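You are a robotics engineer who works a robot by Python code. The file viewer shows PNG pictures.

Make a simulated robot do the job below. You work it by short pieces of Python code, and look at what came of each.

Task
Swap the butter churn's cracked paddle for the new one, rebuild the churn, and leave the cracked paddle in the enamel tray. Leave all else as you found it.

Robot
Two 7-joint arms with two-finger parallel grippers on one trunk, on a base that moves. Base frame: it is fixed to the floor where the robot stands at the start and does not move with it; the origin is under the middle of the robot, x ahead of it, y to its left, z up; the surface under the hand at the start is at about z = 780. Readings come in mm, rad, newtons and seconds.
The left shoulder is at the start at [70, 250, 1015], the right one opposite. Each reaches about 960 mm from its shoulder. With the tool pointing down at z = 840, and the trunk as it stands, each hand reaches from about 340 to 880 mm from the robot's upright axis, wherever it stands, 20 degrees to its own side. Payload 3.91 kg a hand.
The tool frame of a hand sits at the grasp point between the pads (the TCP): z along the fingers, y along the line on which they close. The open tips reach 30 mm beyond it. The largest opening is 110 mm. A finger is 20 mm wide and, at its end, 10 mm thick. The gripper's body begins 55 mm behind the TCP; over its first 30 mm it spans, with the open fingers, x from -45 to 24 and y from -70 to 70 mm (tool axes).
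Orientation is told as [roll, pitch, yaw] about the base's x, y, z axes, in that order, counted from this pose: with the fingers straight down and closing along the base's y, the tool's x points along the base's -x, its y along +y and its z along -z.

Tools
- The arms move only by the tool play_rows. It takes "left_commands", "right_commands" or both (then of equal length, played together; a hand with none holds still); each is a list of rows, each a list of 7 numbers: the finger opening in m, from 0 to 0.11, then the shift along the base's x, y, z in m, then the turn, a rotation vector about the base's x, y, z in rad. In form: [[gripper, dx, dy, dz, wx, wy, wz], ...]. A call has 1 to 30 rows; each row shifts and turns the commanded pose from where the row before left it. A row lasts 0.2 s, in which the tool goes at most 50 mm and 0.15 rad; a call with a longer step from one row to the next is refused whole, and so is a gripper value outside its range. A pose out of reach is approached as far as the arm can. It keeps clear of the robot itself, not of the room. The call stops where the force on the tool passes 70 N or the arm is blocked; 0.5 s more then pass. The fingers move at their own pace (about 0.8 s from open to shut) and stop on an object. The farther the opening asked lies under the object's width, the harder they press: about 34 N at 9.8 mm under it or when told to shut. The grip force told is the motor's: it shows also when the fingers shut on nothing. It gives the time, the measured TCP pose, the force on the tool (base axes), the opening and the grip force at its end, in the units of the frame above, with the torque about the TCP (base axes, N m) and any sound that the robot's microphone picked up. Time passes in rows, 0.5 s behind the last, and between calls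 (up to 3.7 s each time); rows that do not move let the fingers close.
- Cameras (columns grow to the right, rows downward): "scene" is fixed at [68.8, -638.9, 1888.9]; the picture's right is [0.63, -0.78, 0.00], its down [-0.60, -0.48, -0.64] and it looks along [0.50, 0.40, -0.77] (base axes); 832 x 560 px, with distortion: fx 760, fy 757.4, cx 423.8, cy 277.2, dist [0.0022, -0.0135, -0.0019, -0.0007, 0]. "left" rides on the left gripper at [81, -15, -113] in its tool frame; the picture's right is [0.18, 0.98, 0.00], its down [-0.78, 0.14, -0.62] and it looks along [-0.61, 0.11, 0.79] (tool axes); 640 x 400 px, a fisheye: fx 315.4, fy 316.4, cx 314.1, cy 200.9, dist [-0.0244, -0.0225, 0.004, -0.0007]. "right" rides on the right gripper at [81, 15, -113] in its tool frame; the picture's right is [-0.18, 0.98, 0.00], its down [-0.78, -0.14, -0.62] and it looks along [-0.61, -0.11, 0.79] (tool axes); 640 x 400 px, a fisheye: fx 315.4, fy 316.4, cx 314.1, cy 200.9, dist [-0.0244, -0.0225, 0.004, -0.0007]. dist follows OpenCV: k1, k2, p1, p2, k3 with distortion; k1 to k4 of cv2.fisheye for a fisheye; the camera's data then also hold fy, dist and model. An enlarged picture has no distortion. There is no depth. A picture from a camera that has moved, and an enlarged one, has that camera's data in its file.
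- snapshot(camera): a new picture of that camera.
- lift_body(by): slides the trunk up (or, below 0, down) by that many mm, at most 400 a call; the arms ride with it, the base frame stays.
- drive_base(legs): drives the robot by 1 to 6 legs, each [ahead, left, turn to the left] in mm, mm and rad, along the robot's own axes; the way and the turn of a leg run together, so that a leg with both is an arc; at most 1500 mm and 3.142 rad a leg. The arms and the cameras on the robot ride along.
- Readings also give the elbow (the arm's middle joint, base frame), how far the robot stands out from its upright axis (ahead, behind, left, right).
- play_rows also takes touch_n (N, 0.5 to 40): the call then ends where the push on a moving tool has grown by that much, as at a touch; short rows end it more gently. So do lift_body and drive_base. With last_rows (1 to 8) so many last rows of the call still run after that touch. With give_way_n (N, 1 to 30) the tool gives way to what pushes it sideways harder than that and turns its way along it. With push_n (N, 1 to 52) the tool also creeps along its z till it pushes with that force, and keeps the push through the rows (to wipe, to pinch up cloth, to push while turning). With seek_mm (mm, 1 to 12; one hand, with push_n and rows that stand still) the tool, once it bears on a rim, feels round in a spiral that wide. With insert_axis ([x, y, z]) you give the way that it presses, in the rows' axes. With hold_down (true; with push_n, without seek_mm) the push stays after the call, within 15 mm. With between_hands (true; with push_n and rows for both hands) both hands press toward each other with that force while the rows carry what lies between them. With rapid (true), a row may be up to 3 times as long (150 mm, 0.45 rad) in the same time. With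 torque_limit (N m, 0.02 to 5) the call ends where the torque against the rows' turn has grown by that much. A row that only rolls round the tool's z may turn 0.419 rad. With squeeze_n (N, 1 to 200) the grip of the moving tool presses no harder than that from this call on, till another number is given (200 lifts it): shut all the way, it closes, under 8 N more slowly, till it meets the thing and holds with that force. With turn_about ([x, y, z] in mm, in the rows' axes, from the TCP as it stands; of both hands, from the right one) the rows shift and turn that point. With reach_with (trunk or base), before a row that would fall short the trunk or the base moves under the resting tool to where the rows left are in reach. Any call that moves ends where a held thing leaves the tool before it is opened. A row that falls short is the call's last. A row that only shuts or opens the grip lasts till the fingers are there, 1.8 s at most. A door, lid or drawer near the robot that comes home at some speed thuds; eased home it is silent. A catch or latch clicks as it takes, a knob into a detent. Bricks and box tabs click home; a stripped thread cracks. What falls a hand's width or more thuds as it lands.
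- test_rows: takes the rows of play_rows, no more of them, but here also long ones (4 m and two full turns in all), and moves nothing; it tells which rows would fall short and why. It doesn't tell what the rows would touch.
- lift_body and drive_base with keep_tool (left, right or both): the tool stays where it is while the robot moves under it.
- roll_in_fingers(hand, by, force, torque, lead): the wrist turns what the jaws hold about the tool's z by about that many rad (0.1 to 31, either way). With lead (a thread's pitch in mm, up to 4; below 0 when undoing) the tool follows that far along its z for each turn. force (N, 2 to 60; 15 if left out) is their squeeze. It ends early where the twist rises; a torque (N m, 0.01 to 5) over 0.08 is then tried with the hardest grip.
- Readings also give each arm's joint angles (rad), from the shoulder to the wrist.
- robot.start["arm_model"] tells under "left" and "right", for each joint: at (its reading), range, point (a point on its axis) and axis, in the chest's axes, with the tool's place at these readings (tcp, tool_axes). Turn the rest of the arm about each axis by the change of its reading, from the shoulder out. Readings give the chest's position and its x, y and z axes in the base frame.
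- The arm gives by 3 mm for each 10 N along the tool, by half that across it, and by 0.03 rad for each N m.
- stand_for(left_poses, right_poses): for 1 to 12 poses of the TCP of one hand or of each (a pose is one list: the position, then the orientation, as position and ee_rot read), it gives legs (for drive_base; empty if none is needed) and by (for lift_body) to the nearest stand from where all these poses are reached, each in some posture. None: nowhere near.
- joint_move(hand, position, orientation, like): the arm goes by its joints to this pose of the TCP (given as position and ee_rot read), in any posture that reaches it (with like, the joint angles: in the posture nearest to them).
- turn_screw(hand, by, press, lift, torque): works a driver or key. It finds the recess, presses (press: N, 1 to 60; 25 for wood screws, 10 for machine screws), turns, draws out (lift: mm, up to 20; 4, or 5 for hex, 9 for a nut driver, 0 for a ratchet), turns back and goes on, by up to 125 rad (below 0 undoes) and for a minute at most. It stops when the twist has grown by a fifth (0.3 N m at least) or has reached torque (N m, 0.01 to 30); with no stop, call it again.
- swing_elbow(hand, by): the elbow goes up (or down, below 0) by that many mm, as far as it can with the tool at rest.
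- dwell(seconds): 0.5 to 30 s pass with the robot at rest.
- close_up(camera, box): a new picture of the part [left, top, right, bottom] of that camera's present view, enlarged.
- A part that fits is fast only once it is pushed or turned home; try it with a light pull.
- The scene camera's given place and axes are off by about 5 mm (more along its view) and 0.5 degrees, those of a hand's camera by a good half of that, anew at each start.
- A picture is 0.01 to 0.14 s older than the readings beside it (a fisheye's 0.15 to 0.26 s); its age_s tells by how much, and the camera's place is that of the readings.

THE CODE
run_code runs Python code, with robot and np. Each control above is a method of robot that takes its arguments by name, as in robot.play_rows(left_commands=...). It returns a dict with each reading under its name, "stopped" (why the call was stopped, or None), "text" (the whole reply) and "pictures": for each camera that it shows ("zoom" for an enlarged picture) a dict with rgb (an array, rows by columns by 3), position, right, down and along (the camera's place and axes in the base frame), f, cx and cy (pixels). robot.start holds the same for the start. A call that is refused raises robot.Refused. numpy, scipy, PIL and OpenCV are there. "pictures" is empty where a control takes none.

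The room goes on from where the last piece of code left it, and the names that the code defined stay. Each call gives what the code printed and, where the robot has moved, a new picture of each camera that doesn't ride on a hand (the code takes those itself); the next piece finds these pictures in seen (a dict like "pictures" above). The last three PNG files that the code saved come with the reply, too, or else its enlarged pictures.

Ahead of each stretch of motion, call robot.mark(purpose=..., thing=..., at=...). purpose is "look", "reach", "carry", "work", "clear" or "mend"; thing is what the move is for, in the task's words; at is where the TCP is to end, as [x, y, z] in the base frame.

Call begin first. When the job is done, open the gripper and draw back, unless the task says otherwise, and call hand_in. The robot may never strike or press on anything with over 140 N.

Request:
begin()

```text
The code runs in /workdir/runs/start0.
time_s: 0.0
left_position: [587.4, 251.6, 1007.2]
left_ee_rot: [0.0, 0.001, 0.001]
left_contact_force: [0.1, 0.0, -0.1]
left_torque: [0.0, 0.03, -0.04]
left_finger_gap: 110.0
left_gripper_force: 0.1
left_joint angles: [1.628, 0.759, -1.161, 1.677, 1.665, -2.012, 0.948]
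left_elbow: [371.9, 511.3, 1041.2]
right_position: [471.8, -170.7, 1033.6]
right_ee_rot: [-0.001, 0.002, -0.001]
right_contact_force: [-0.6, 0.5, -0.2]
right_torque: [0.01, -0.01, -0.02]
right_finger_gap: 110.2
right_gripper_force: 0.0
right_joint angles: [1.695, 0.696, -1.117, 1.981, -1.25, 2.011, -1.763]
right_elbow: [384.8, -492.2, 1062.8]
trunk travel left (down, up): [-450.0, 490.0]
robot x, y, heading: [2.6, -0.5, -0.0]
stands out: [644.0, 290.0, 596.0, 573.0]
chest position: [4.3, -1.2, 1013.5]
chest axes: [[1.0, 0.0, -0.004], [0.0, 1.0, -0.0002], [0.004, 0.0002, 1.0]]
at 0 s; pictures: scene
```

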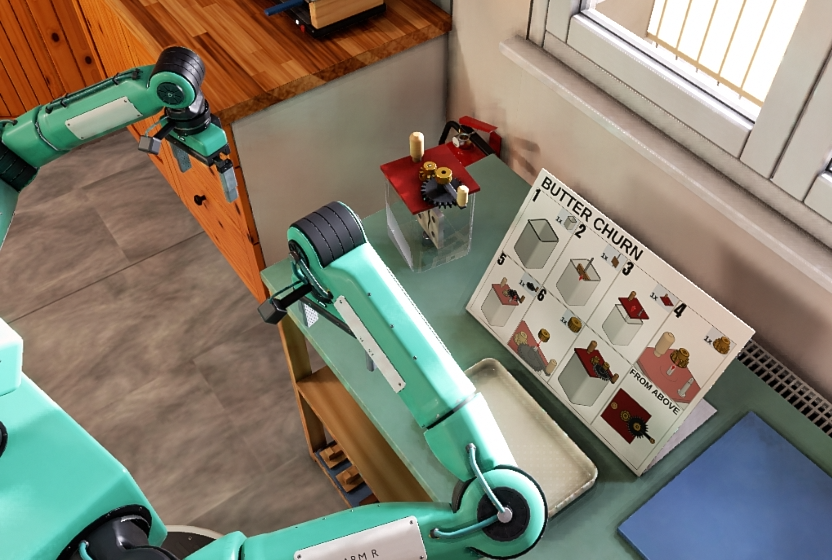

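```python
from PIL import Image
import cv2
def save(p,name):
    Image.fromarray(p['rgb']).save(name)
r=robot.close_up(camera='scene',box=[455,160,765,480]); print(r['text']); save(r['pictures']['zoom'],'a.png')
r=robot.close_up(camera='scene',box=[370,105,520,280]); save(r['pictures']['zoom'],'b.png')
r=robot.snapshot(camera='right'); print(r['text']); save(r['pictures']['right'],'c.png')
print({k:v for k,v in r['pictures']['right'].items() if k!='rgb'})
print(robot.start.keys())
print(robot.start['arm_model'])
```

```text
1.75 times; it has an f, cx and cy of its own
taken
{'position': array([ 390.1, -155. , 1147.5]), 'right': array([ 0.1769,  0.9842, -0.0014]), 'down': array([ 0.7762, -0.1386,  0.615 ]), 'along': array([ 0.6052, -0.1098, -0.7884]), 'f': 315.4, 'cx': 314.1, 'cy': 200.9, 'fy': 316.4, 'dist': array([-0.0244, -0.0225,  0.004 , -0.0007]), 'model': 'fisheye', 'age_s': 0.165}
dict_keys(['stopped', 'text', 'time_s', 'left_position', 'left_ee_rot', 'left_contact_force', 'left_torque', 'left_finger_gap', 'left_gripper_force', 'left_joint angles', 'left_elbow', 'right_position', 'right_ee_rot', 'right_contact_force', 'right_torque', 'right_finger_gap', 'right_gripper_force', 'right_joint angles', 'right_elbow', 'trunk travel left (down, up)', 'robot x, y, heading', 'stands out', 'chest position', 'chest axes', 'pictures', 'arm_model'])
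{'left': {'at': [1.62874, 0.75869, -1.16029, 1.67656, 1.66522, -2.01149, 0.94754], 'range': [[-1.15192, 2.96706], [-0.40143, 2.56563], [-2.56563, 2.56563], [0.03491, 2.51327], [-2.86234, 2.86234], [-2.00713, 2.00713], [-3.00197, 3.00197]], 'point': [[65.9, 174.2, 0.6], [65.9, 249.8, 0.6], [152.8, 332.3, 6.1], [367.8, 511.7, 27.4], [445.6, 437.0, 80.2], [577.7, 252.2, 188.4], [578.1, 252.2, 133.4]], 'axis': [[0.0, -1.0, -0.0002], [-0.0619, -0.0002, 0.9981], [-0.7244, -0.688, -0.0451], [0.3308, -0.2894, -0.8982], [-0.525, 0.7344, -0.43], [-0.8118, -0.5838, -0.0059], [-0.007, -0.0003, 1.0]], 'slides': [False, False, False, False, False, False, False], 'tcp': [579.0, 252.3, -1.6], 'tool_axes': [[-1.0, -0.0001, -0.007], [-0.0001, 1.0, 0.0003], [0.007, 0.0003, -1.0]]}, 'right': {'at': [1.69471, 0.69604, -1.11771, 1.98147, -1.24948, 2.0101, -1.76208], 'range': [[-1.15192, 2.96706], [-0.40143, 2.56563], [-2.56563, 2.56563], [0.03491, 2.51327], [-2.86234, 2.86234], [-2.00713, 2.00713], [-3.00197, 3.00197]], 'point': [[65.9, -174.6, 0.6], [65.9, -250.2, 0.5], [157.3, -327.2, 12.3], [380.7, -492.9, 49.8], [418.8, -393.9, 106.1], [461.4, -170.4, 213.5], [461.8, -170.4, 158.5]], 'axis': [[0.0, -1.0, -0.0002], [0.1275, 0.0002, -0.9918], [0.7611, -0.6412, 0.0977], [-0.393, -0.3361, 0.8559], [0.1692, 0.8885, 0.4265], [-0.9817, 0.1903, -0.007], [0.0071, 0.0, -1.0]], 'slides': [False, False, False, False, False, False, False], 'tcp': [462.7, -170.4, 23.5], 'tool_axes': [[-1.0, 0.0003, -0.0071], [0.0003, 1.0, 0.0], [0.0071, 0.0, -1.0]]}}
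at 0 s; pictures: a.png, b.png, c.png
```

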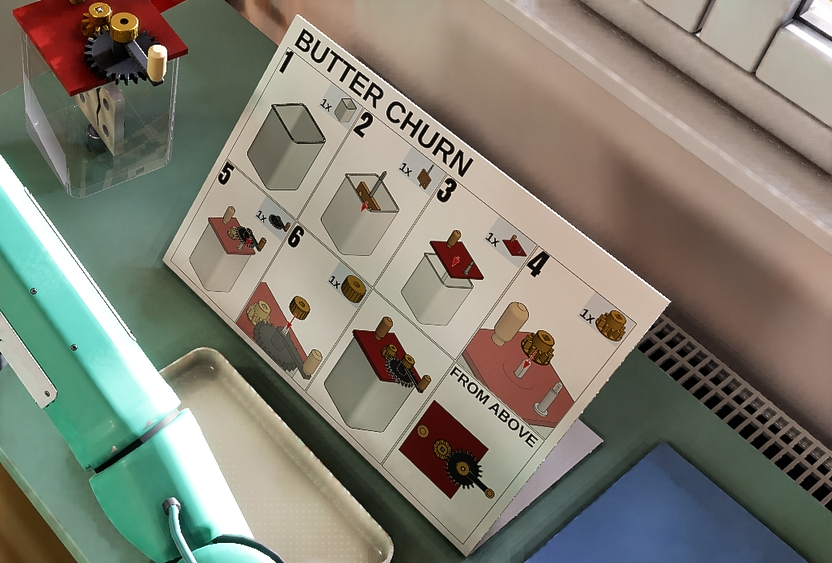

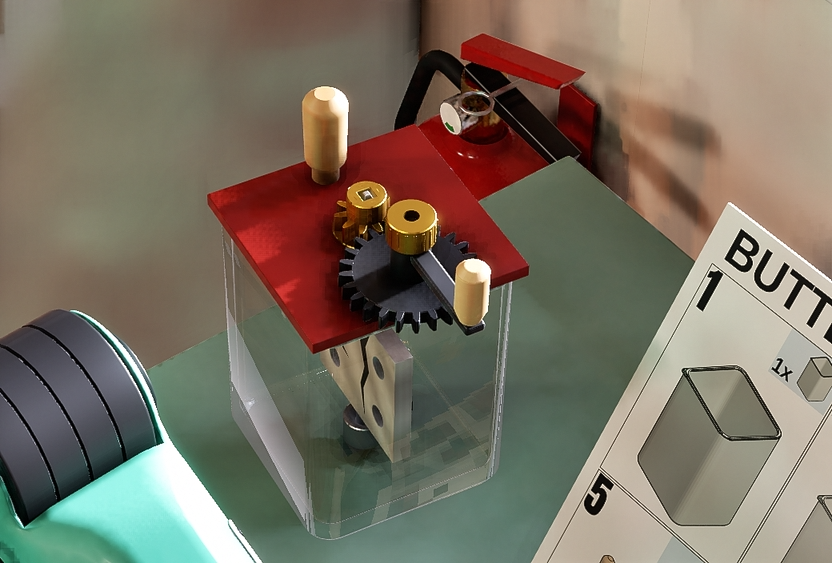

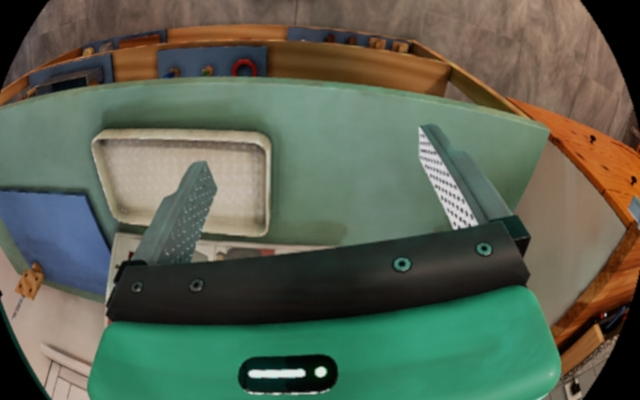

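```python
r=robot.close_up(camera='scene',box=[560,280,700,420]); save(r['pictures']['zoom'],'a.png')
r=robot.close_up(camera='scene',box=[470,210,620,380]); save(r['pictures']['zoom'],'b.png')
r=robot.snapshot(camera='left'); print(r['text']); save(r['pictures']['left'],'c.png')
print({k:v for k,v in r['pictures']['left'].items() if k!='rgb'})
```

```text
taken
{'position': array([ 506.3,  238. , 1118.8]), 'right': array([-1.761e-01,  9.844e-01, -4.000e-04]), 'down': array([0.7769, 0.1392, 0.614 ]), 'along': array([ 0.6045,  0.1079, -0.7892]), 'f': 315.4, 'cx': 314.1, 'cy': 200.9, 'fy': 316.4, 'dist': array([-0.0244, -0.0225,  0.004 , -0.0007]), 'model': 'fisheye', 'age_s': 0.205}
at 0 s; pictures: a.png, b.png, c.png
```

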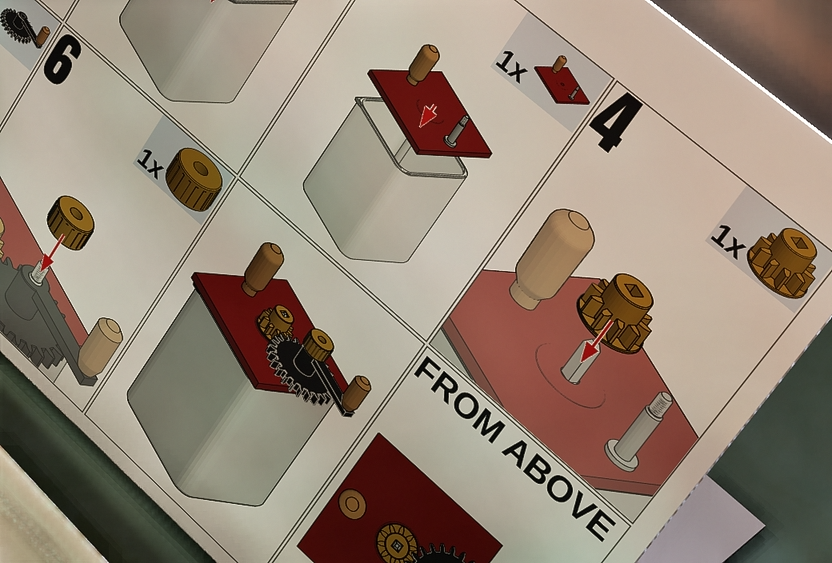

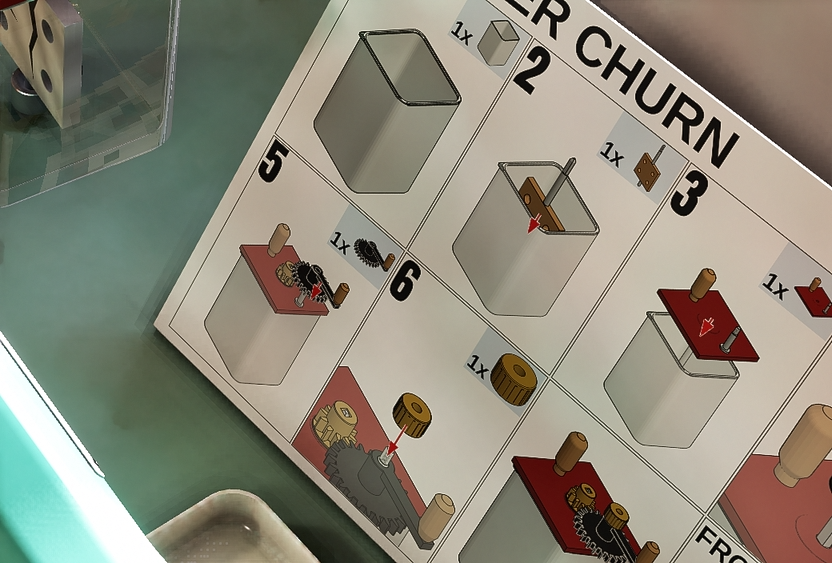

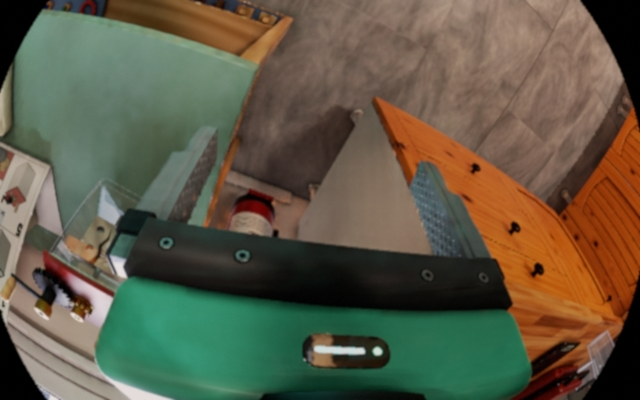

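```python
import numpy as np
np.set_printoptions(precision=2,suppress=True,linewidth=150)
def ray(p,u,v):
    f=p['f']; fy=p.get('fy',f)
    K=np.array([[f,0,p['cx']],[0,fy,p['cy']],[0,0,1.]])
    pt=np.array([[[u,v]]],float)
    if p.get('model')=='fisheye':
        xd=(u-p['cx'])/f; yd=(v-p['cy'])/fy; rd=np.hypot(xd,yd); k=p['dist']; th=rd
        for i in range(30):
            t2=th*th
            th=th-(th*(1+k[0]*t2+k[1]*t2**2+k[2]*t2**3+k[3]*t2**4)-rd)/(1+3*k[0]*t2+5*k[1]*t2**2+7*k[2]*t2**3+9*k[3]*t2**4)
        s=np.sin(th)/max(rd,1e-9)
        d=np.array([xd*s,yd*s,np.cos(th)])
    elif p.get('dist') is not None:
        x,y=cv2.undistortPoints(pt,K,np.array(p['dist'],float))[0,0]; d=np.array([x,y,1.])
    else:
        d=np.array([(u-p['cx'])/f,(v-p['cy'])/fy,1.])
    w=d[0]*np.array(p['right'])+d[1]*np.array(p['down'])+d[2]*np.array(p['along'])
    return np.array(p['position'],float),w/np.linalg.norm(w)
def onz(p,u,v,z):
    o,d=ray(p,u,v); return o+d*(z-o[2])/d[2]
def proj(p,X):
    X=np.array(X,float)-p['position']
    c=np.array([X@p['right'],X@p['down'],X@p['along']])
    f=p['f']; fy=p.get('fy',f)
    if p.get('model')=='fisheye':
        r=np.hypot(c[0],c[1]); th=np.arctan2(r,c[2]); k=p['dist']; t2=th*th
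        rd=th*(1+k[0]*t2+k[1]*t2**2+k[2]*t2**3+k[3]*t2**4)
        return np.array([p['cx']+f*rd*c[0]/r,p['cy']+fy*rd*c[1]/r])
    x,y=c[0]/c[2],c[1]/c[2]
    if p.get('dist') is not None:
        k1,k2,p1,p2,k3=p['dist']; r2=x*x+y*y; s=1+k1*r2+k2*r2*r2+k3*r2**3
        x,y=x*s+2*p1*x*y+p2*(r2+2*x*x), y*s+p1*(r2+2*y*y)+2*p2*x*y
    return np.array([p['cx']+f*x,p['cy']+fy*y])
def tri(obs):
    A=np.zeros((3,3));b=np.zeros(3);R=[]
    for p,u,v in obs:
        o,d=ray(p,u,v); M=np.eye(3)-np.outer(d,d); A+=M;b+=M@o;R.append((o,M))
    X=np.linalg.solve(A,b)
    return X,[round(float(np.linalg.norm(M@(X-o))),2) for o,M in R]
def meta(p): return {k:v for k,v in p.items() if k!='rgb'}
S0=robot.start['pictures']['scene']; print(meta(S0))
L0=robot.snapshot(camera='left')['pictures']['left']
R0=robot.snapshot(camera='right')['pictures']['right']
for n,(u,v) in dict(tabcorner=(262,271),tabfar=(493,153),jarfront=(418,272),jarright=(470,252),jarleft=(387,228),tray1=(490,358),tray2=(598,475),cardL=(466,310),cardR=(640,476),mat1=(752,411),mat2=(618,528)).items():
    print(n,onz(S0,u,v,780))
for n,(u,v) in dict(tabcorner=(549,127),tray=(270,135),tray2=(97,130),tray3=(268,238),tray4=(110,220),pad=(30,280),mat=(88,195),edge=(300,78),edge2=(50,100)).items():
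    print(n,onz(R0,u,v,780))
zR=robot.close_up(camera='right',box=[0,180,130,340]); save(zR['pictures']['zoom'],'a.png'); zR=zR['pictures']['zoom']; print(meta(zR))
zL=robot.close_up(camera='left',box=[0,170,160,340]); save(zL['pictures']['zoom'],'b.png'); zL=zL['pictures']['zoom']; print(meta(zL))
zS=robot.close_up(camera='scene',box=[372,122,492,222])['pictures']['zoom']; save(zS,'c.png'); print(meta(zS))
```

```text
{'position': array([  68.8, -638.9, 1888.9]), 'right': array([ 0.63, -0.78,  0.  ]), 'down': array([-0.6 , -0.48, -0.64]), 'along': array([ 0.5 ,  0.4 , -0.77]), 'f': 760.0, 'cx': 423.8, 'cy': 277.2, 'fy': 757.4, 'dist': array([ 0.  , -0.01, -0.  , -0.  ,  0.  ]), 'model': 'radial', 'age_s': 0.075}
tabcorner [604.91 188.31 780.  ]
tabfar [1158.54   42.37  780.  ]
jarfront [789.64 -45.16 780.  ]
jarright [892.91 -91.96 780.  ]
jarleft [840.49  76.14 780.  ]
tray1 [ 715.6  -266.96  780.  ]
tray2 [ 642.91 -526.13  780.  ]
cardL [ 773.85 -171.21  780.  ]
cardR [ 682.41 -578.1   780.  ]
mat1 [ 901.39 -666.93  780.  ]
mat2 [ 587.77 -592.9   780.  ]
tabcorner [592.74 182.46 780.  ]
tray [ 555.79 -243.38  780.  ]
tray2 [ 479.47 -507.89  780.  ]
tray3 [ 735.01 -294.75  780.  ]
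tray4 [ 649.53 -590.04  780.  ]
pad [  835.76 -1209.4    780.  ]
mat [ 586.6  -608.34  780.  ]
edge [ 488.01 -190.07  780.  ]
edge2 [ 394.92 -588.96  780.  ]
{'position': array([ 390.1, -155. , 1147.5]), 'right': array([ 0.18,  0.98, -0.  ]), 'down': array([ 0.78, -0.14,  0.61]), 'along': array([ 0.61, -0.11, -0.79]), 'f': 283.1, 'cx': 607.1, 'cy': 32.6, 'age_s': 0.165}
{'position': array([ 506.3,  238. , 1118.8]), 'right': array([-0.18,  0.98, -0.  ]), 'down': array([0.78, 0.14, 0.61]), 'along': array([ 0.6 ,  0.11, -0.79]), 'f': 276.3, 'cx': 592.4, 'cy': 47.2, 'age_s': 0.205}
{'position': array([  68.8, -638.9, 1888.9]), 'right': array([ 0.63, -0.78,  0.  ]), 'down': array([-0.6 , -0.48, -0.64]), 'along': array([ 0.5 ,  0.4 , -0.77]), 'f': 4271.8, 'cx': 369.7, 'cy': 874.1, 'age_s': 0.075}
at 0 s; pictures: a.png, b.png, c.png
```

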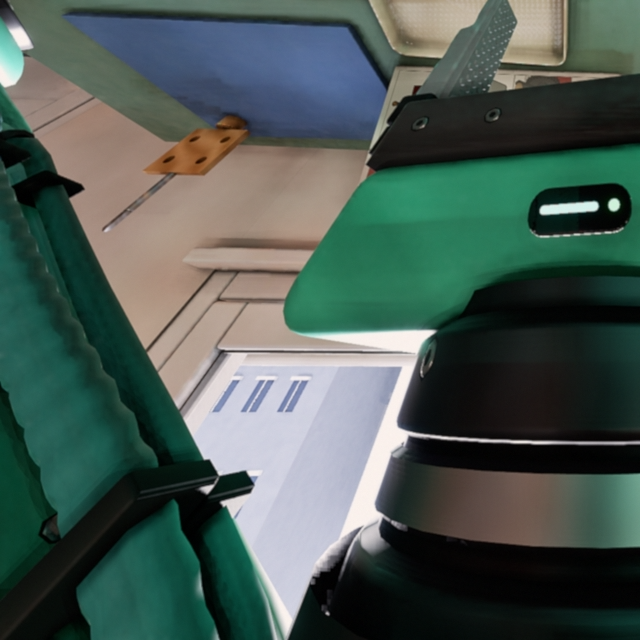

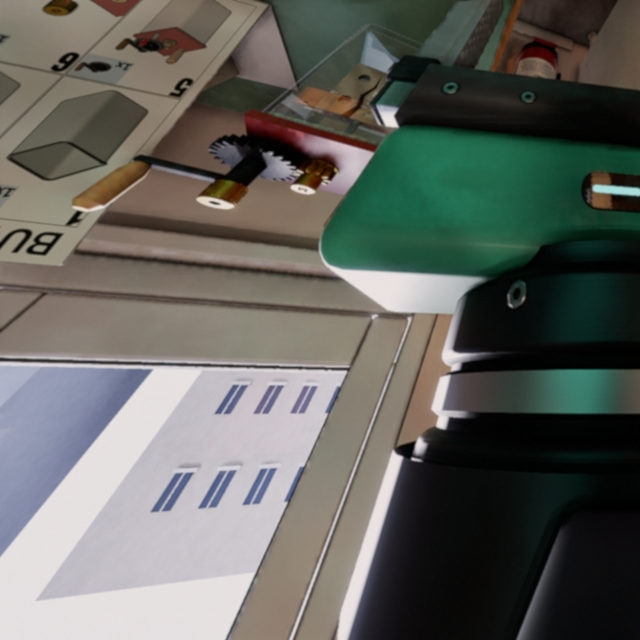

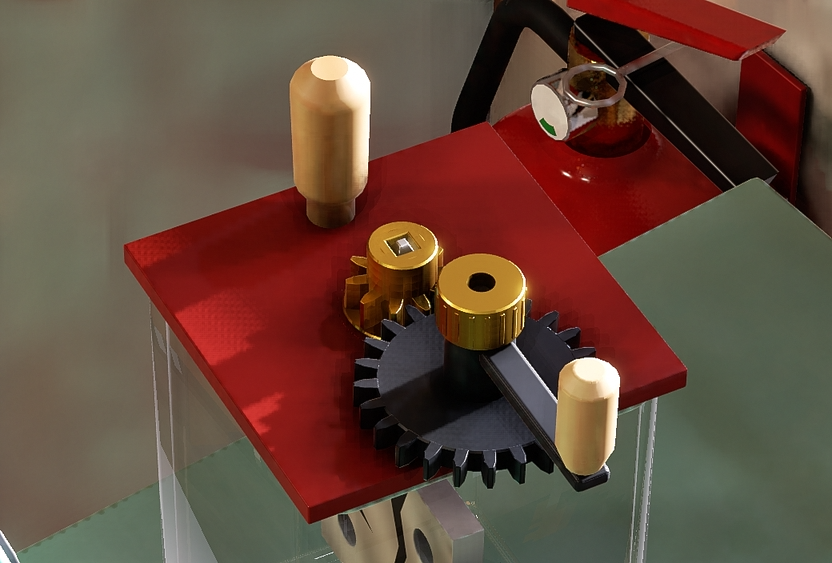

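```python
print('holder',onz(zR,232,122,785),onz(zR,232,122,790))
for n,(u,v) in dict(m1=(68,13),m2=(345,27),m3=(250,137)).items(): print(n,onz(zR,u,v,782))
o,d=ray(zR,107,229); 
for y in (-800,-850,-900,-950,-1000): print('shaft top', o+d*(y-o[1])/d[1])
print('nut top',tri([(zS,481,281),(zL,215,203)]))
print('pinion top',tri([(zS,403,244),(zL,302,189)]))
print('crank knob top',tri([(zS,590,366),(zL,83,210)]))
print('lid corner near right',tri([(zS,309,508),(zL,246,128)]))
print('lid corner near right b',tri([(zS,309,524),(zL,247,113)]))
for z in (930,940,950,960):
    c=[onz(zS,u,v,z) for u,v in [(124,245),(309,508),(686,371),(490,122)]]
    print(z,np.array(c).round(1).tolist(),[round(np.linalg.norm(c[i]-c[(i+1)%4]),1) for i in range(4)],np.mean(c,0))
```

```text
holder [  767.04 -1047.03   785.  ] [  761.84 -1034.73   790.  ]
m1 [  484.79 -1026.22   782.  ]
m2 [ 584.94 -620.64  782.  ]
m3 [  826.41 -1070.56   782.  ]
shaft top [ 665.8  -800.   1028.33]
shaft top [ 687.17 -850.   1019.09]
shaft top [ 708.55 -900.   1009.86]
shaft top [ 729.92 -950.   1000.62]
shaft top [  751.29 -1000.     991.38]
nut top (array([ 840.57,  -61.4 , 1006.04]), [2.67, 2.67])
pinion top (array([861.08, -15.11, 980.21]), [2.93, 2.93])
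crank knob top (array([ 814.73, -121.03, 1025.96]), [2.24, 2.24])
lid corner near right (array([777.95, -45.99, 957.36]), [3.92, 3.92])
lid corner near right b (array([772.75, -48.87, 949.99]), [0.66, 0.66])
930 [[850.1, 94.0, 930.0], [794.0, -31.4, 930.0], [918.3, -87.1, 930.0], [975.6, 37.4, 930.0]] [np.float64(137.4), np.float64(136.3), np.float64(137.0), np.float64(137.7)] [884.49   3.21 930.  ]
940 [[841.9, 86.4, 940.0], [786.4, -37.7, 940.0], [909.5, -92.9, 940.0], [966.1, 30.3, 940.0]] [np.float64(136.0), np.float64(134.9), np.float64(135.6), np.float64(136.2)] [875.98  -3.48 940.  ]
950 [[833.8, 78.8, 950.0], [778.8, -44.1, 950.0], [900.6, -98.7, 950.0], [956.6, 23.3, 950.0]] [np.float64(134.6), np.float64(133.4), np.float64(134.2), np.float64(134.8)] [867.47 -10.18 950.  ]
960 [[825.6, 71.1, 960.0], [771.3, -50.4, 960.0], [891.8, -104.4, 960.0], [947.2, 16.2, 960.0]] [np.float64(133.1), np.float64(132.0), np.float64(132.7), np.float64(133.4)] [858.97 -16.88 960.  ]
at 0 s; pictures: none, as the robot has not moved
```

```python
from scipy.spatial.transform import Rotation as Rot
zB=robot.close_up(camera='scene',box=[100,360,420,560])['pictures']['zoom']; save(zB,'a.png')
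zP=robot.close_up(camera='scene',box=[380,180,500,280])['pictures']['zoom']; save(zP,'b.png')
for z in (200,250,300,350):
    print(z,[onz(S0,u,v,z).round(0) for u,v in [(165,526),(195,528),(220,536)]])
a=onz(S0,262,271,780); b=onz(S0,430,495,780); print(a,b,np.degrees(np.arctan2(*(b-a)[[1,0]])))
print(onz(S0,352,505,0))
TH=np.radians(-15.)
U=np.array([np.cos(TH),np.sin(TH),0]);V=np.array([-np.sin(TH),np.cos(TH),0]);Z=np.array([0,0,1.])
def uv(X): return np.array([X@U,X@V,X[2]])
def W(u,v,z): return U*u+V*v+Z*z
print(uv(a),uv(b))
for name,kw in dict(
  a=dict(left_poses=[[840,-60,1020,0,0,-0.4],[860,-17,1150,0,0,-0.4],[*W(640,200,812),0,0,-0.4]],right_poses=[[860,-17,990,0,0,0],[860,-17,1190,0,0,0]]),
  b=dict(right_poses=[[765,-1040,1000,0,0,-0.26]]),
  c=dict(right_poses=[[765,-1040,1000,0,0,-0.26],[860,-17,990,0,0,0],[860,-17,1190,0,0,0]])).items():
    kw={k:[[float(x) for x in p] for p in v] for k,v in kw.items()}
    print(name,robot.stand_for(**kw)['text'])
```

```text
200 [array([219., 235., 200.]), array([259., 179., 200.]), array([282., 121., 200.])]
250 [array([214., 209., 250.]), array([253., 155., 250.]), array([275.,  98., 250.])]
300 [array([210., 184., 300.]), array([247., 130., 300.]), array([269.,  76., 300.])]
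350 [array([206., 158., 350.]), array([242., 106., 350.]), array([263.,  53., 350.])]
[604.91 188.31 780.  ] [ 453.11 -342.2   780.  ] -105.9678467320334
[575.71   6.75   0.  ]
[535.56 338.46 780.  ] [ 526.24 -213.27  780.  ]
a legs: [[225.0, 0.0, 0.0]]
by: 200.0
b legs: [[75.0, -525.0, 0.0], [0.0, 0.0, 0.524]]
by: 100.0
c legs: [[150.0, -300.0, 0.0], [0.0, 0.0, 0.524]]
by: 200.0
at 0 s; pictures: scene, a.png, b.png
```

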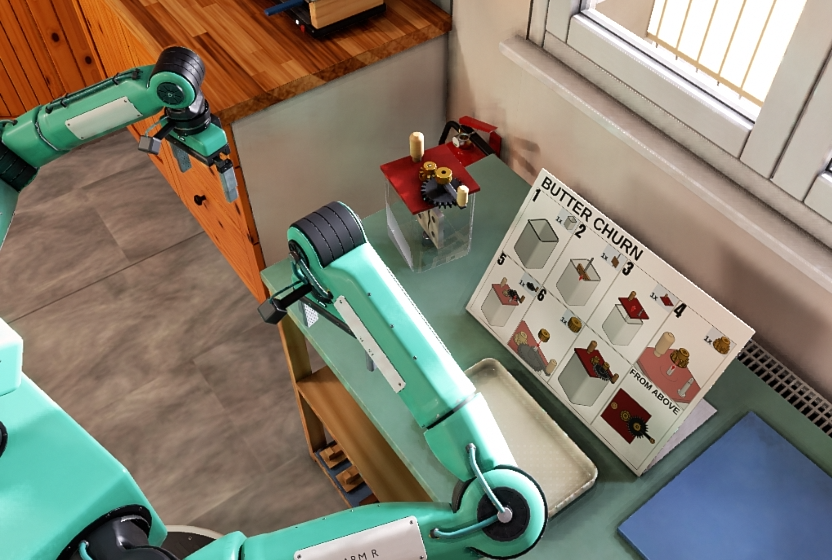

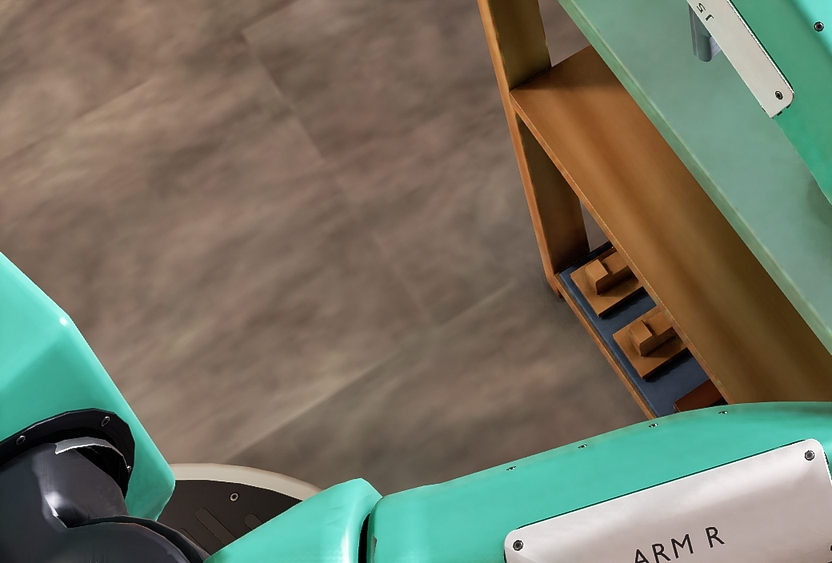

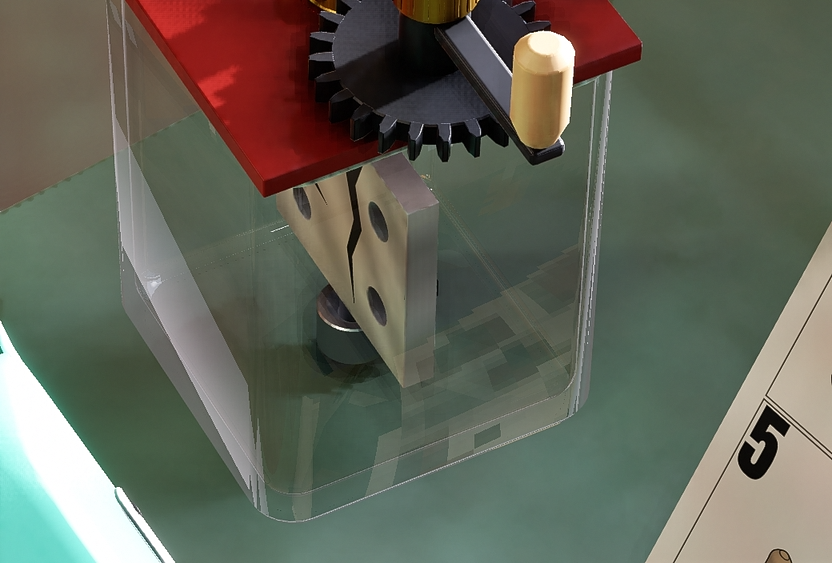

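```python
R00=np.diag([-1.,1,-1])
def Rof(rpy): return Rot.from_euler('xyz',rpy).as_matrix()@R00
def rpy_of(R): return Rot.from_matrix(R@R00).as_euler('xyz')
ST=dict(robot.start)
def upd(r):
    for k,v in r.items():
        if k not in('pictures',): ST[k]=v
    return r
def pose(h): return np.array(ST[h+'_position'],float),Rof(ST[h+'_ee_rot'])
def show(r,h=None):
    upd(r)
    print('t',r.get('time_s'),'stopped:',r.get('stopped'))
    for hh in ([h] if h else ['left','right']):
        print(' ',hh,'p',np.array(r[hh+'_position']),'rot',np.round(r[hh+'_ee_rot'],3).tolist(),'F',np.array(r[hh+'_contact_force']),'T',np.round(r[hh+'_torque'],3).tolist(),'gap',r[hh+'_finger_gap'],'gf',r[hh+'_gripper_force'],'q',np.round(r[hh+'_joint angles'],2).tolist())
    for line in r['text'].split('\n'):
        if not line.startswith(('left_','right_','time_s','trunk','robot x','stands','chest')): print('  >',line)
robot.mark(purpose='reach',thing='butter churn',at=[821,54,1237])
r=robot.lift_body(by=230); show(r)
r=robot.drive_base(legs=[[190,0,-0.28]]); show(r); print(r['text'])
L1=robot.snapshot(camera='left')['pictures']['left']; save(L1,'a.png')
R1=robot.snapshot(camera='right')['pictures']['right']; save(R1,'b.png')
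print(r['pictures'].keys())
```

```text
t 3.3 stopped: None
  left p [ 589.3  253.  1237.7] rot [0.0, 0.003, 0.001] F [-0.2 -0.1 -0.4] T [-0.01, -0.04, -0.03] gap 110.0 gf 0.0 q [1.62, 0.76, -1.16, 1.68, 1.66, -2.01, 0.95]
  right p [ 471.7 -168.9 1262.4] rot [-0.001, 0.002, -0.001] F [ 0.3 -0.3  0. ] T [-0.03, 0.02, 0.0] gap 110.2 gf 0.1 q [1.69, 0.7, -1.12, 1.99, -1.25, 2.01, -1.76]
t 5.7 stopped: None
  left p [ 822.5   54.4 1237.7] rot [-0.001, -0.001, -0.28] F [-0.4  0.   0.5] T [-0.01, 0.0, -0.05] gap 110.0 gf 0.1 q [1.62, 0.76, -1.16, 1.68, 1.66, -2.01, 0.95]
  right p [ 593.6 -319.5 1263.5] rot [0.001, 0.002, -0.279] F [-0.1 -0.6 -0.1] T [-0.01, 0.0, 0.01] gap 110.2 gf 0.0 q [1.69, 0.7, -1.11, 1.99, -1.25, 2.01, -1.76]
time_s: 5.7
left_position: [822.5, 54.4, 1237.7]
left_ee_rot: [-0.001, -0.001, -0.28]
left_contact_force: [-0.4, 0.0, 0.5]
left_torque: [-0.01, 0.0, -0.05]
left_finger_gap: 110.0
left_gripper_force: 0.1
left_joint angles: [1.625, 0.761, -1.157, 1.682, 1.665, -2.011, 0.951]
left_elbow: [687.3, 361.1, 1269.9]
right_position: [593.6, -319.5, 1263.5]
right_ee_rot: [0.001, 0.002, -0.279]
right_contact_force: [-0.1, -0.6, -0.1]
right_torque: [-0.01, 0.0, 0.01]
right_finger_gap: 110.2
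right_gripper_force: 0.0
right_joint angles: [1.689, 0.696, -1.114, 1.986, -1.251, 2.011, -1.758]
right_elbow: [422.5, -605.4, 1293.8]
trunk travel left (down, up): [-681.0, 259.0]
robot x, y, heading: [188.8, -26.6, -0.279]
stands out: [643.0, 290.0, 597.0, 573.0]
chest position: [191.4, -27.3, 1245.6]
chest axes: [[0.9611, -0.2762, -0.0036], [0.2762, 0.9611, -0.0003], [0.0035, -0.0007, 1.0]]
dict_keys([])
at 6 s; pictures: scene, a.png, b.png
```

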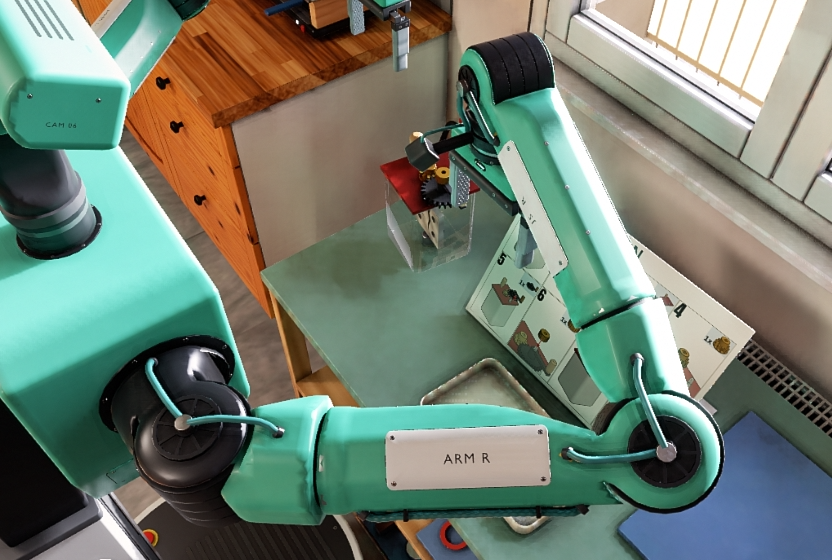

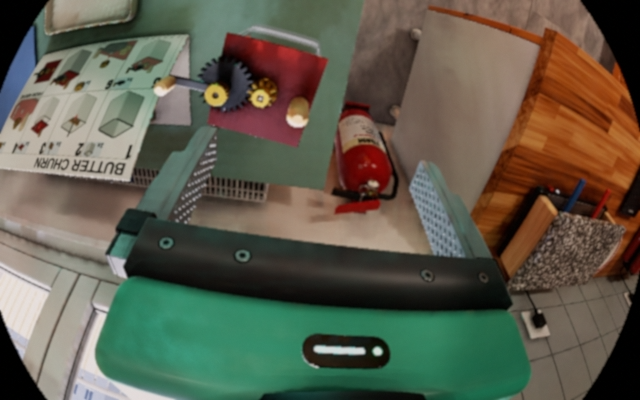

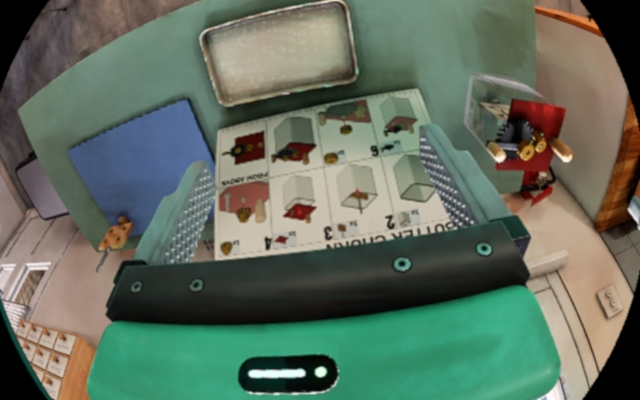

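```python
def zoom(cam,box,name=None):
    r=robot.close_up(camera=cam,box=[int(round(b)) for b in box]); p=r['pictures']['zoom']
    if name: save(p,name)
    return p
zL1=zoom('left',[150,20,335,160],'a.png'); print(meta(zL1),zL1['rgb'].shape)
zR1=zoom('right',[460,70,585,185],'b.png'); print(meta(zR1),zR1['rgb'].shape)
zR1p=zoom('right',[80,200,160,280],'c.png'); print(meta(zR1p),zR1p['rgb'].shape)
```

```text
{'position': array([ 740.8,   63.2, 1349.6]), 'right': array([ 0.1 ,  0.99, -0.  ]), 'down': array([ 0.78, -0.08,  0.61]), 'along': array([ 0.61, -0.06, -0.79]), 'f': 845.6, 'cx': 576.0, 'cy': 691.4, 'age_s': 0.189} (640, 640, 3)
{'position': array([ 520.9, -283.4, 1375.2]), 'right': array([ 0.44,  0.9 , -0.  ]), 'down': array([ 0.71, -0.35,  0.62]), 'along': array([ 0.55, -0.27, -0.79]), 'f': 719.9, 'cx': -362.0, 'cy': 580.8, 'age_s': 0.182} (640, 640, 3)
{'position': array([ 520.9, -283.4, 1375.2]), 'right': array([ 0.44,  0.9 , -0.  ]), 'down': array([ 0.71, -0.35,  0.62]), 'along': array([ 0.55, -0.27, -0.79]), 'f': 1439.7, 'cx': 1411.7, 'cy': 84.8, 'age_s': 0.182} (640, 640, 3)
at 6 s; pictures: a.png, b.png, c.png
```

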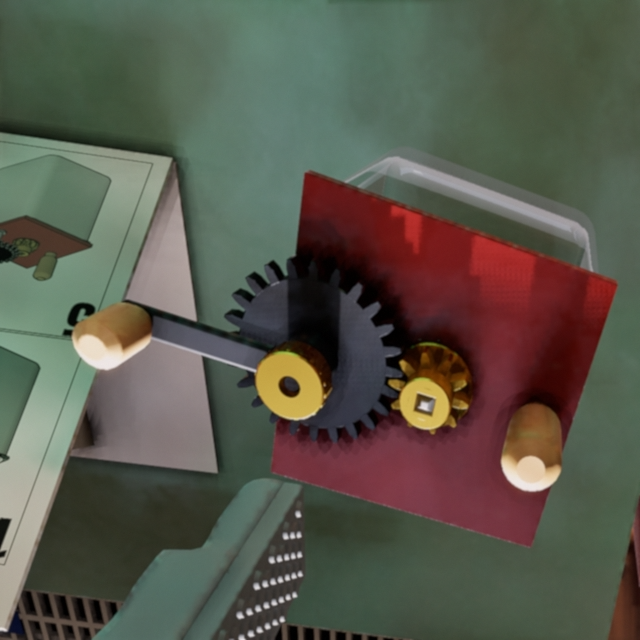

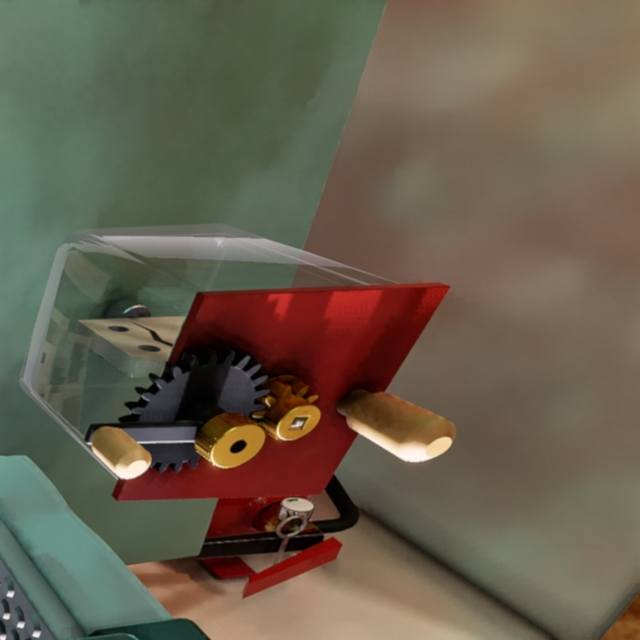

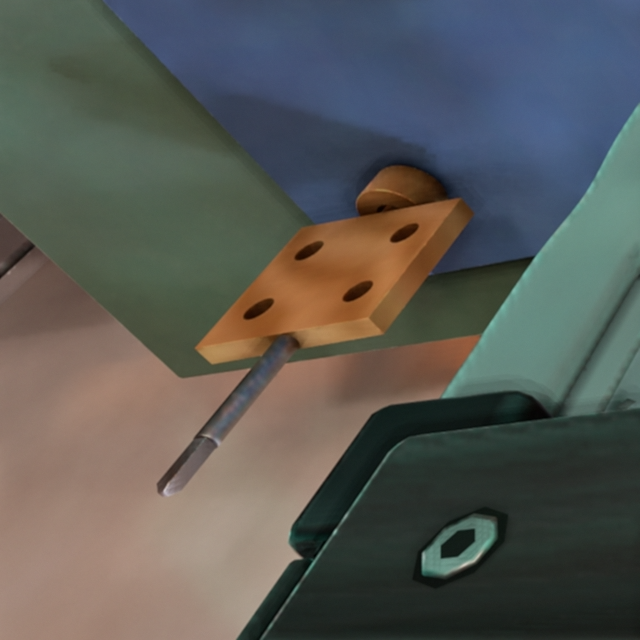

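```python
OBS=dict(
 nut=[(zS,481,281),(zL1,289,386),(zR1,238,446)],
 tip=[(zS,403,244),(zL1,425,405),(zR1,299,423)],
 crank=[(zS,590,366),(zL1,91,348),(zR1,138,467)],
 knob=[(zS,329,67),(zL1,531,469),(zR1,438,447)],
 cNL=[(zS,124,245),(zL1,616,287),(zR1,449,287)],
 cNR=[(zS,309,508),(zL1,305,176),(zR1,203,294)],
 cFR=[(zS,686,371),(zL1,272,471),(zR1,117,500)],
 cFL=[(zS,490,122),(zL1,531,546)])
P={}
for k,o in OBS.items():
    P[k],e=tri(o); print(k,P[k],e, tri(o[1:])[0] if len(o)>2 else '')
print('paddle tip',tri([(zR,107,229),(zR1p,166,491)]))
print('blade top corner',tri([(zR,144,171),(zR1p,196,349)]))
print('holder',onz(zR1p,402,188,783),onz(zR1p,402,200,800))
print('table corner', tri([(S0,262,271),(L0,258,64),(R0,549,127)]))
for n,(u,v) in dict(t1=(200,32),t2=(222,107),t3=(358,80),t4=(345,0)).items(): print(n,uv(onz(R1,u,v,800)))
for n,(u,v) in dict(m1=(68,150),m2=(188,98),tc=(18,112),cardL=(418,88),cardR=(218,128)).items(): print(n,uv(onz(R1,u,v,780)))
print('card top L',uv(tri([(S0,543,168),(L1,131,181)])[0]))
```

```text
nut [ 840.32  -62.52 1008.7 ] [1.41, 0.64, 1.5] [ 840.78  -63.07 1006.92]
tip [861.63 -15.5  982.79] [1.0, 0.43, 1.09] [862.07 -15.77 981.45]
crank [ 813.55 -122.88 1028.85] [1.67, 0.49, 1.72] [ 813.93 -123.77 1026.86]
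knob [ 880.86   29.92 1017.86] [0.85, 0.66, 1.0] [ 881.24   29.78 1016.81]
cNL [827.54  71.83 956.94] [1.29, 0.69, 1.18] [828.03  71.68 955.32]
cNR [773.89 -49.39 954.58] [2.11, 1.07, 2.44] [774.31 -50.11 951.49]
cFR [ 895.29 -103.45  955.42] [1.46, 0.86, 1.94] [ 896.36 -104.25  953.32]
cFL [948.32  18.09 957.44] [1.05, 1.05] 
paddle tip (array([  752.29, -1001.62,   990.98]), [0.3, 0.3])
blade top corner (array([  736.12, -1044.52,   905.92]), [0.02, 0.02])
holder [  754.55 -1021.5    783.  ] [  754.01 -1007.55   800.  ]
table corner (array([598.6 , 189.6 , 775.09]), [7.82, 5.27, 2.97])
t1 [ 590.79 -356.4   800.  ]
t2 [ 750.88 -360.02  800.  ]
t3 [752.42 -90.65 800.  ]
t4 [596.27 -88.98 800.  ]
m1 [ 728.43 -858.44  780.  ]
m2 [ 717.   -433.91  780.  ]
tc [  536.55 -1025.24   780.  ]
cardL [791.1   30.84 780.  ]
cardR [ 800.54 -392.09  780.  ]
card top L [ 943.44   41.64 1041.09]
at 6 s; pictures: none, as the robot has not moved
```

```python
zf1=zoom('left',[160,110,240,190],'a.png'); zf2=zoom('left',[395,145,475,225],'b.png')
p,R=pose('left')
for nm,z_,sy in (('f1',zf1,-1),('f2',zf2,1)):
    for x in (-10,10):
        for yy in (55,65):
            print(nm,x,yy,proj(z_,p+R@np.array([x,sy*yy,30])))
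zf3=zoom('scene',[335,0,435,80],'c.png')
for sy in (-1,1):
    for x in (-10,10):
        for yy in (55,65):
            print('scene',sy,x,yy,proj(zf3,p+R@np.array([x,sy*yy,30])))
print(R.T@(L1['position']-p))
```

```text
f1 -10 55 [423.2  408.85]
f1 -10 65 [294.87 389.44]
f1 10 55 [414.59 177.21]
f1 10 65 [275.82 154.53]
f2 -10 55 [ 70.52 355.86]
f2 -10 65 [182.52 372.8 ]
f2 10 55 [161.42 152.05]
f2 10 65 [281.08 171.61]
scene -1 -10 55 [557.62 464.15]
scene -1 -10 65 [583.89 486.67]
scene -1 10 55 [480.35 496.06]
scene -1 10 65 [506.43 518.88]
scene 1 -10 55 [283.65 229.29]
scene 1 -10 65 [260.03 209.05]
scene 1 10 55 [208.4  258.25]
scene 1 10 65 [184.97 237.75]
[  80.84  -14.23 -111.97]
at 6 s; pictures: a.png, b.png, c.png
```

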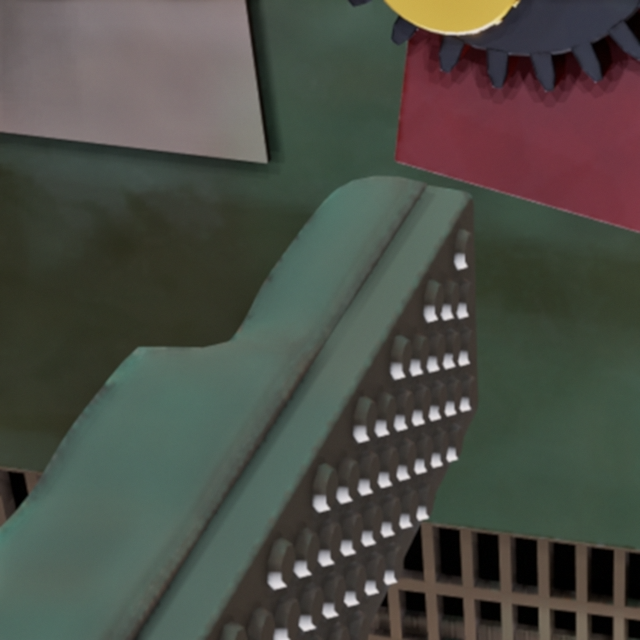

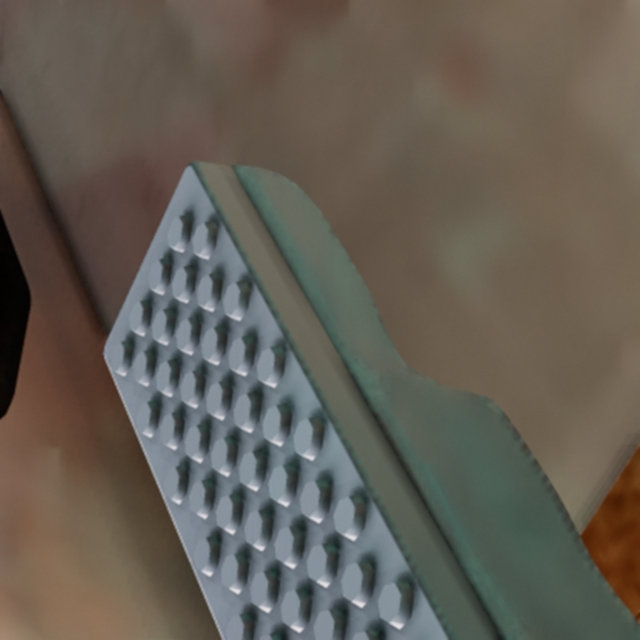

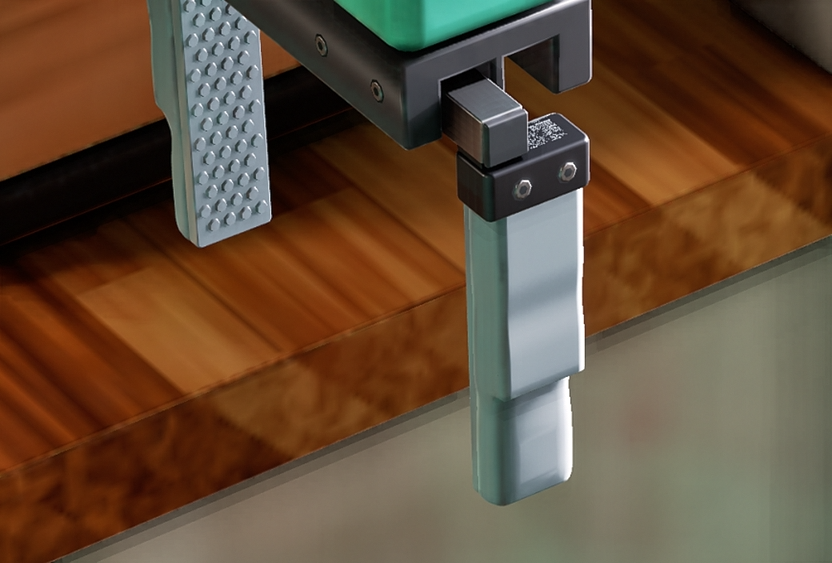

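```python
zg1=zoom('right',[165,145,245,225],'a.png'); zg2=zoom('right',[400,110,480,190],'b.png')
p,R=pose('right')
for nm,z_,sy in (('g1',zg1,-1),('g2',zg2,1)):
    for x in (10,-10):
        print(nm,x,proj(z_,p+R@np.array([x,sy*55.1,30])))
print(R.T@(R1['position']-p))
zg3=zoom('scene',[435,165,555,275],'c.png')
for sy in (-1,1):
    for x in (-10,10):
        for yy in (55,65):
            print('scene',sy,x,yy,proj(zg3,p+R@np.array([x,sy*yy,30])))
for pic,h in ((L1,'left'),(R1,'right')):
    p,R=pose(h); print(np.round(R.T@np.array([pic['right'],pic['down'],pic['along']]).T,4).T.tolist())
```

```text
g1 10 [373.65 129.97]
g1 -10 [469.09 342.25]
g2 10 [135.83 174.35]
g2 -10 [127.25 398.77]
[  80.05   14.79 -111.53]
scene -1 -10 55 [587.26 486.22]
scene -1 -10 65 [616.41 513.97]
scene -1 10 55 [518.23 525.33]
scene -1 10 65 [547.21 553.55]
scene 1 -10 55 [288.33 201.66]
scene 1 -10 65 [262.98 177.53]
scene 1 10 55 [221.2  236.03]
scene 1 10 65 [196.03 211.51]
[[0.1776, 0.9841, -0.0008], [-0.777, 0.1396, -0.6139], [-0.604, 0.1096, 0.7895]]
[[-0.1769, 0.9842, 0.0017], [-0.7746, -0.1382, -0.6171], [-0.6071, -0.1105, 0.7869]]
at 6 s; pictures: a.png, b.png, c.png
```

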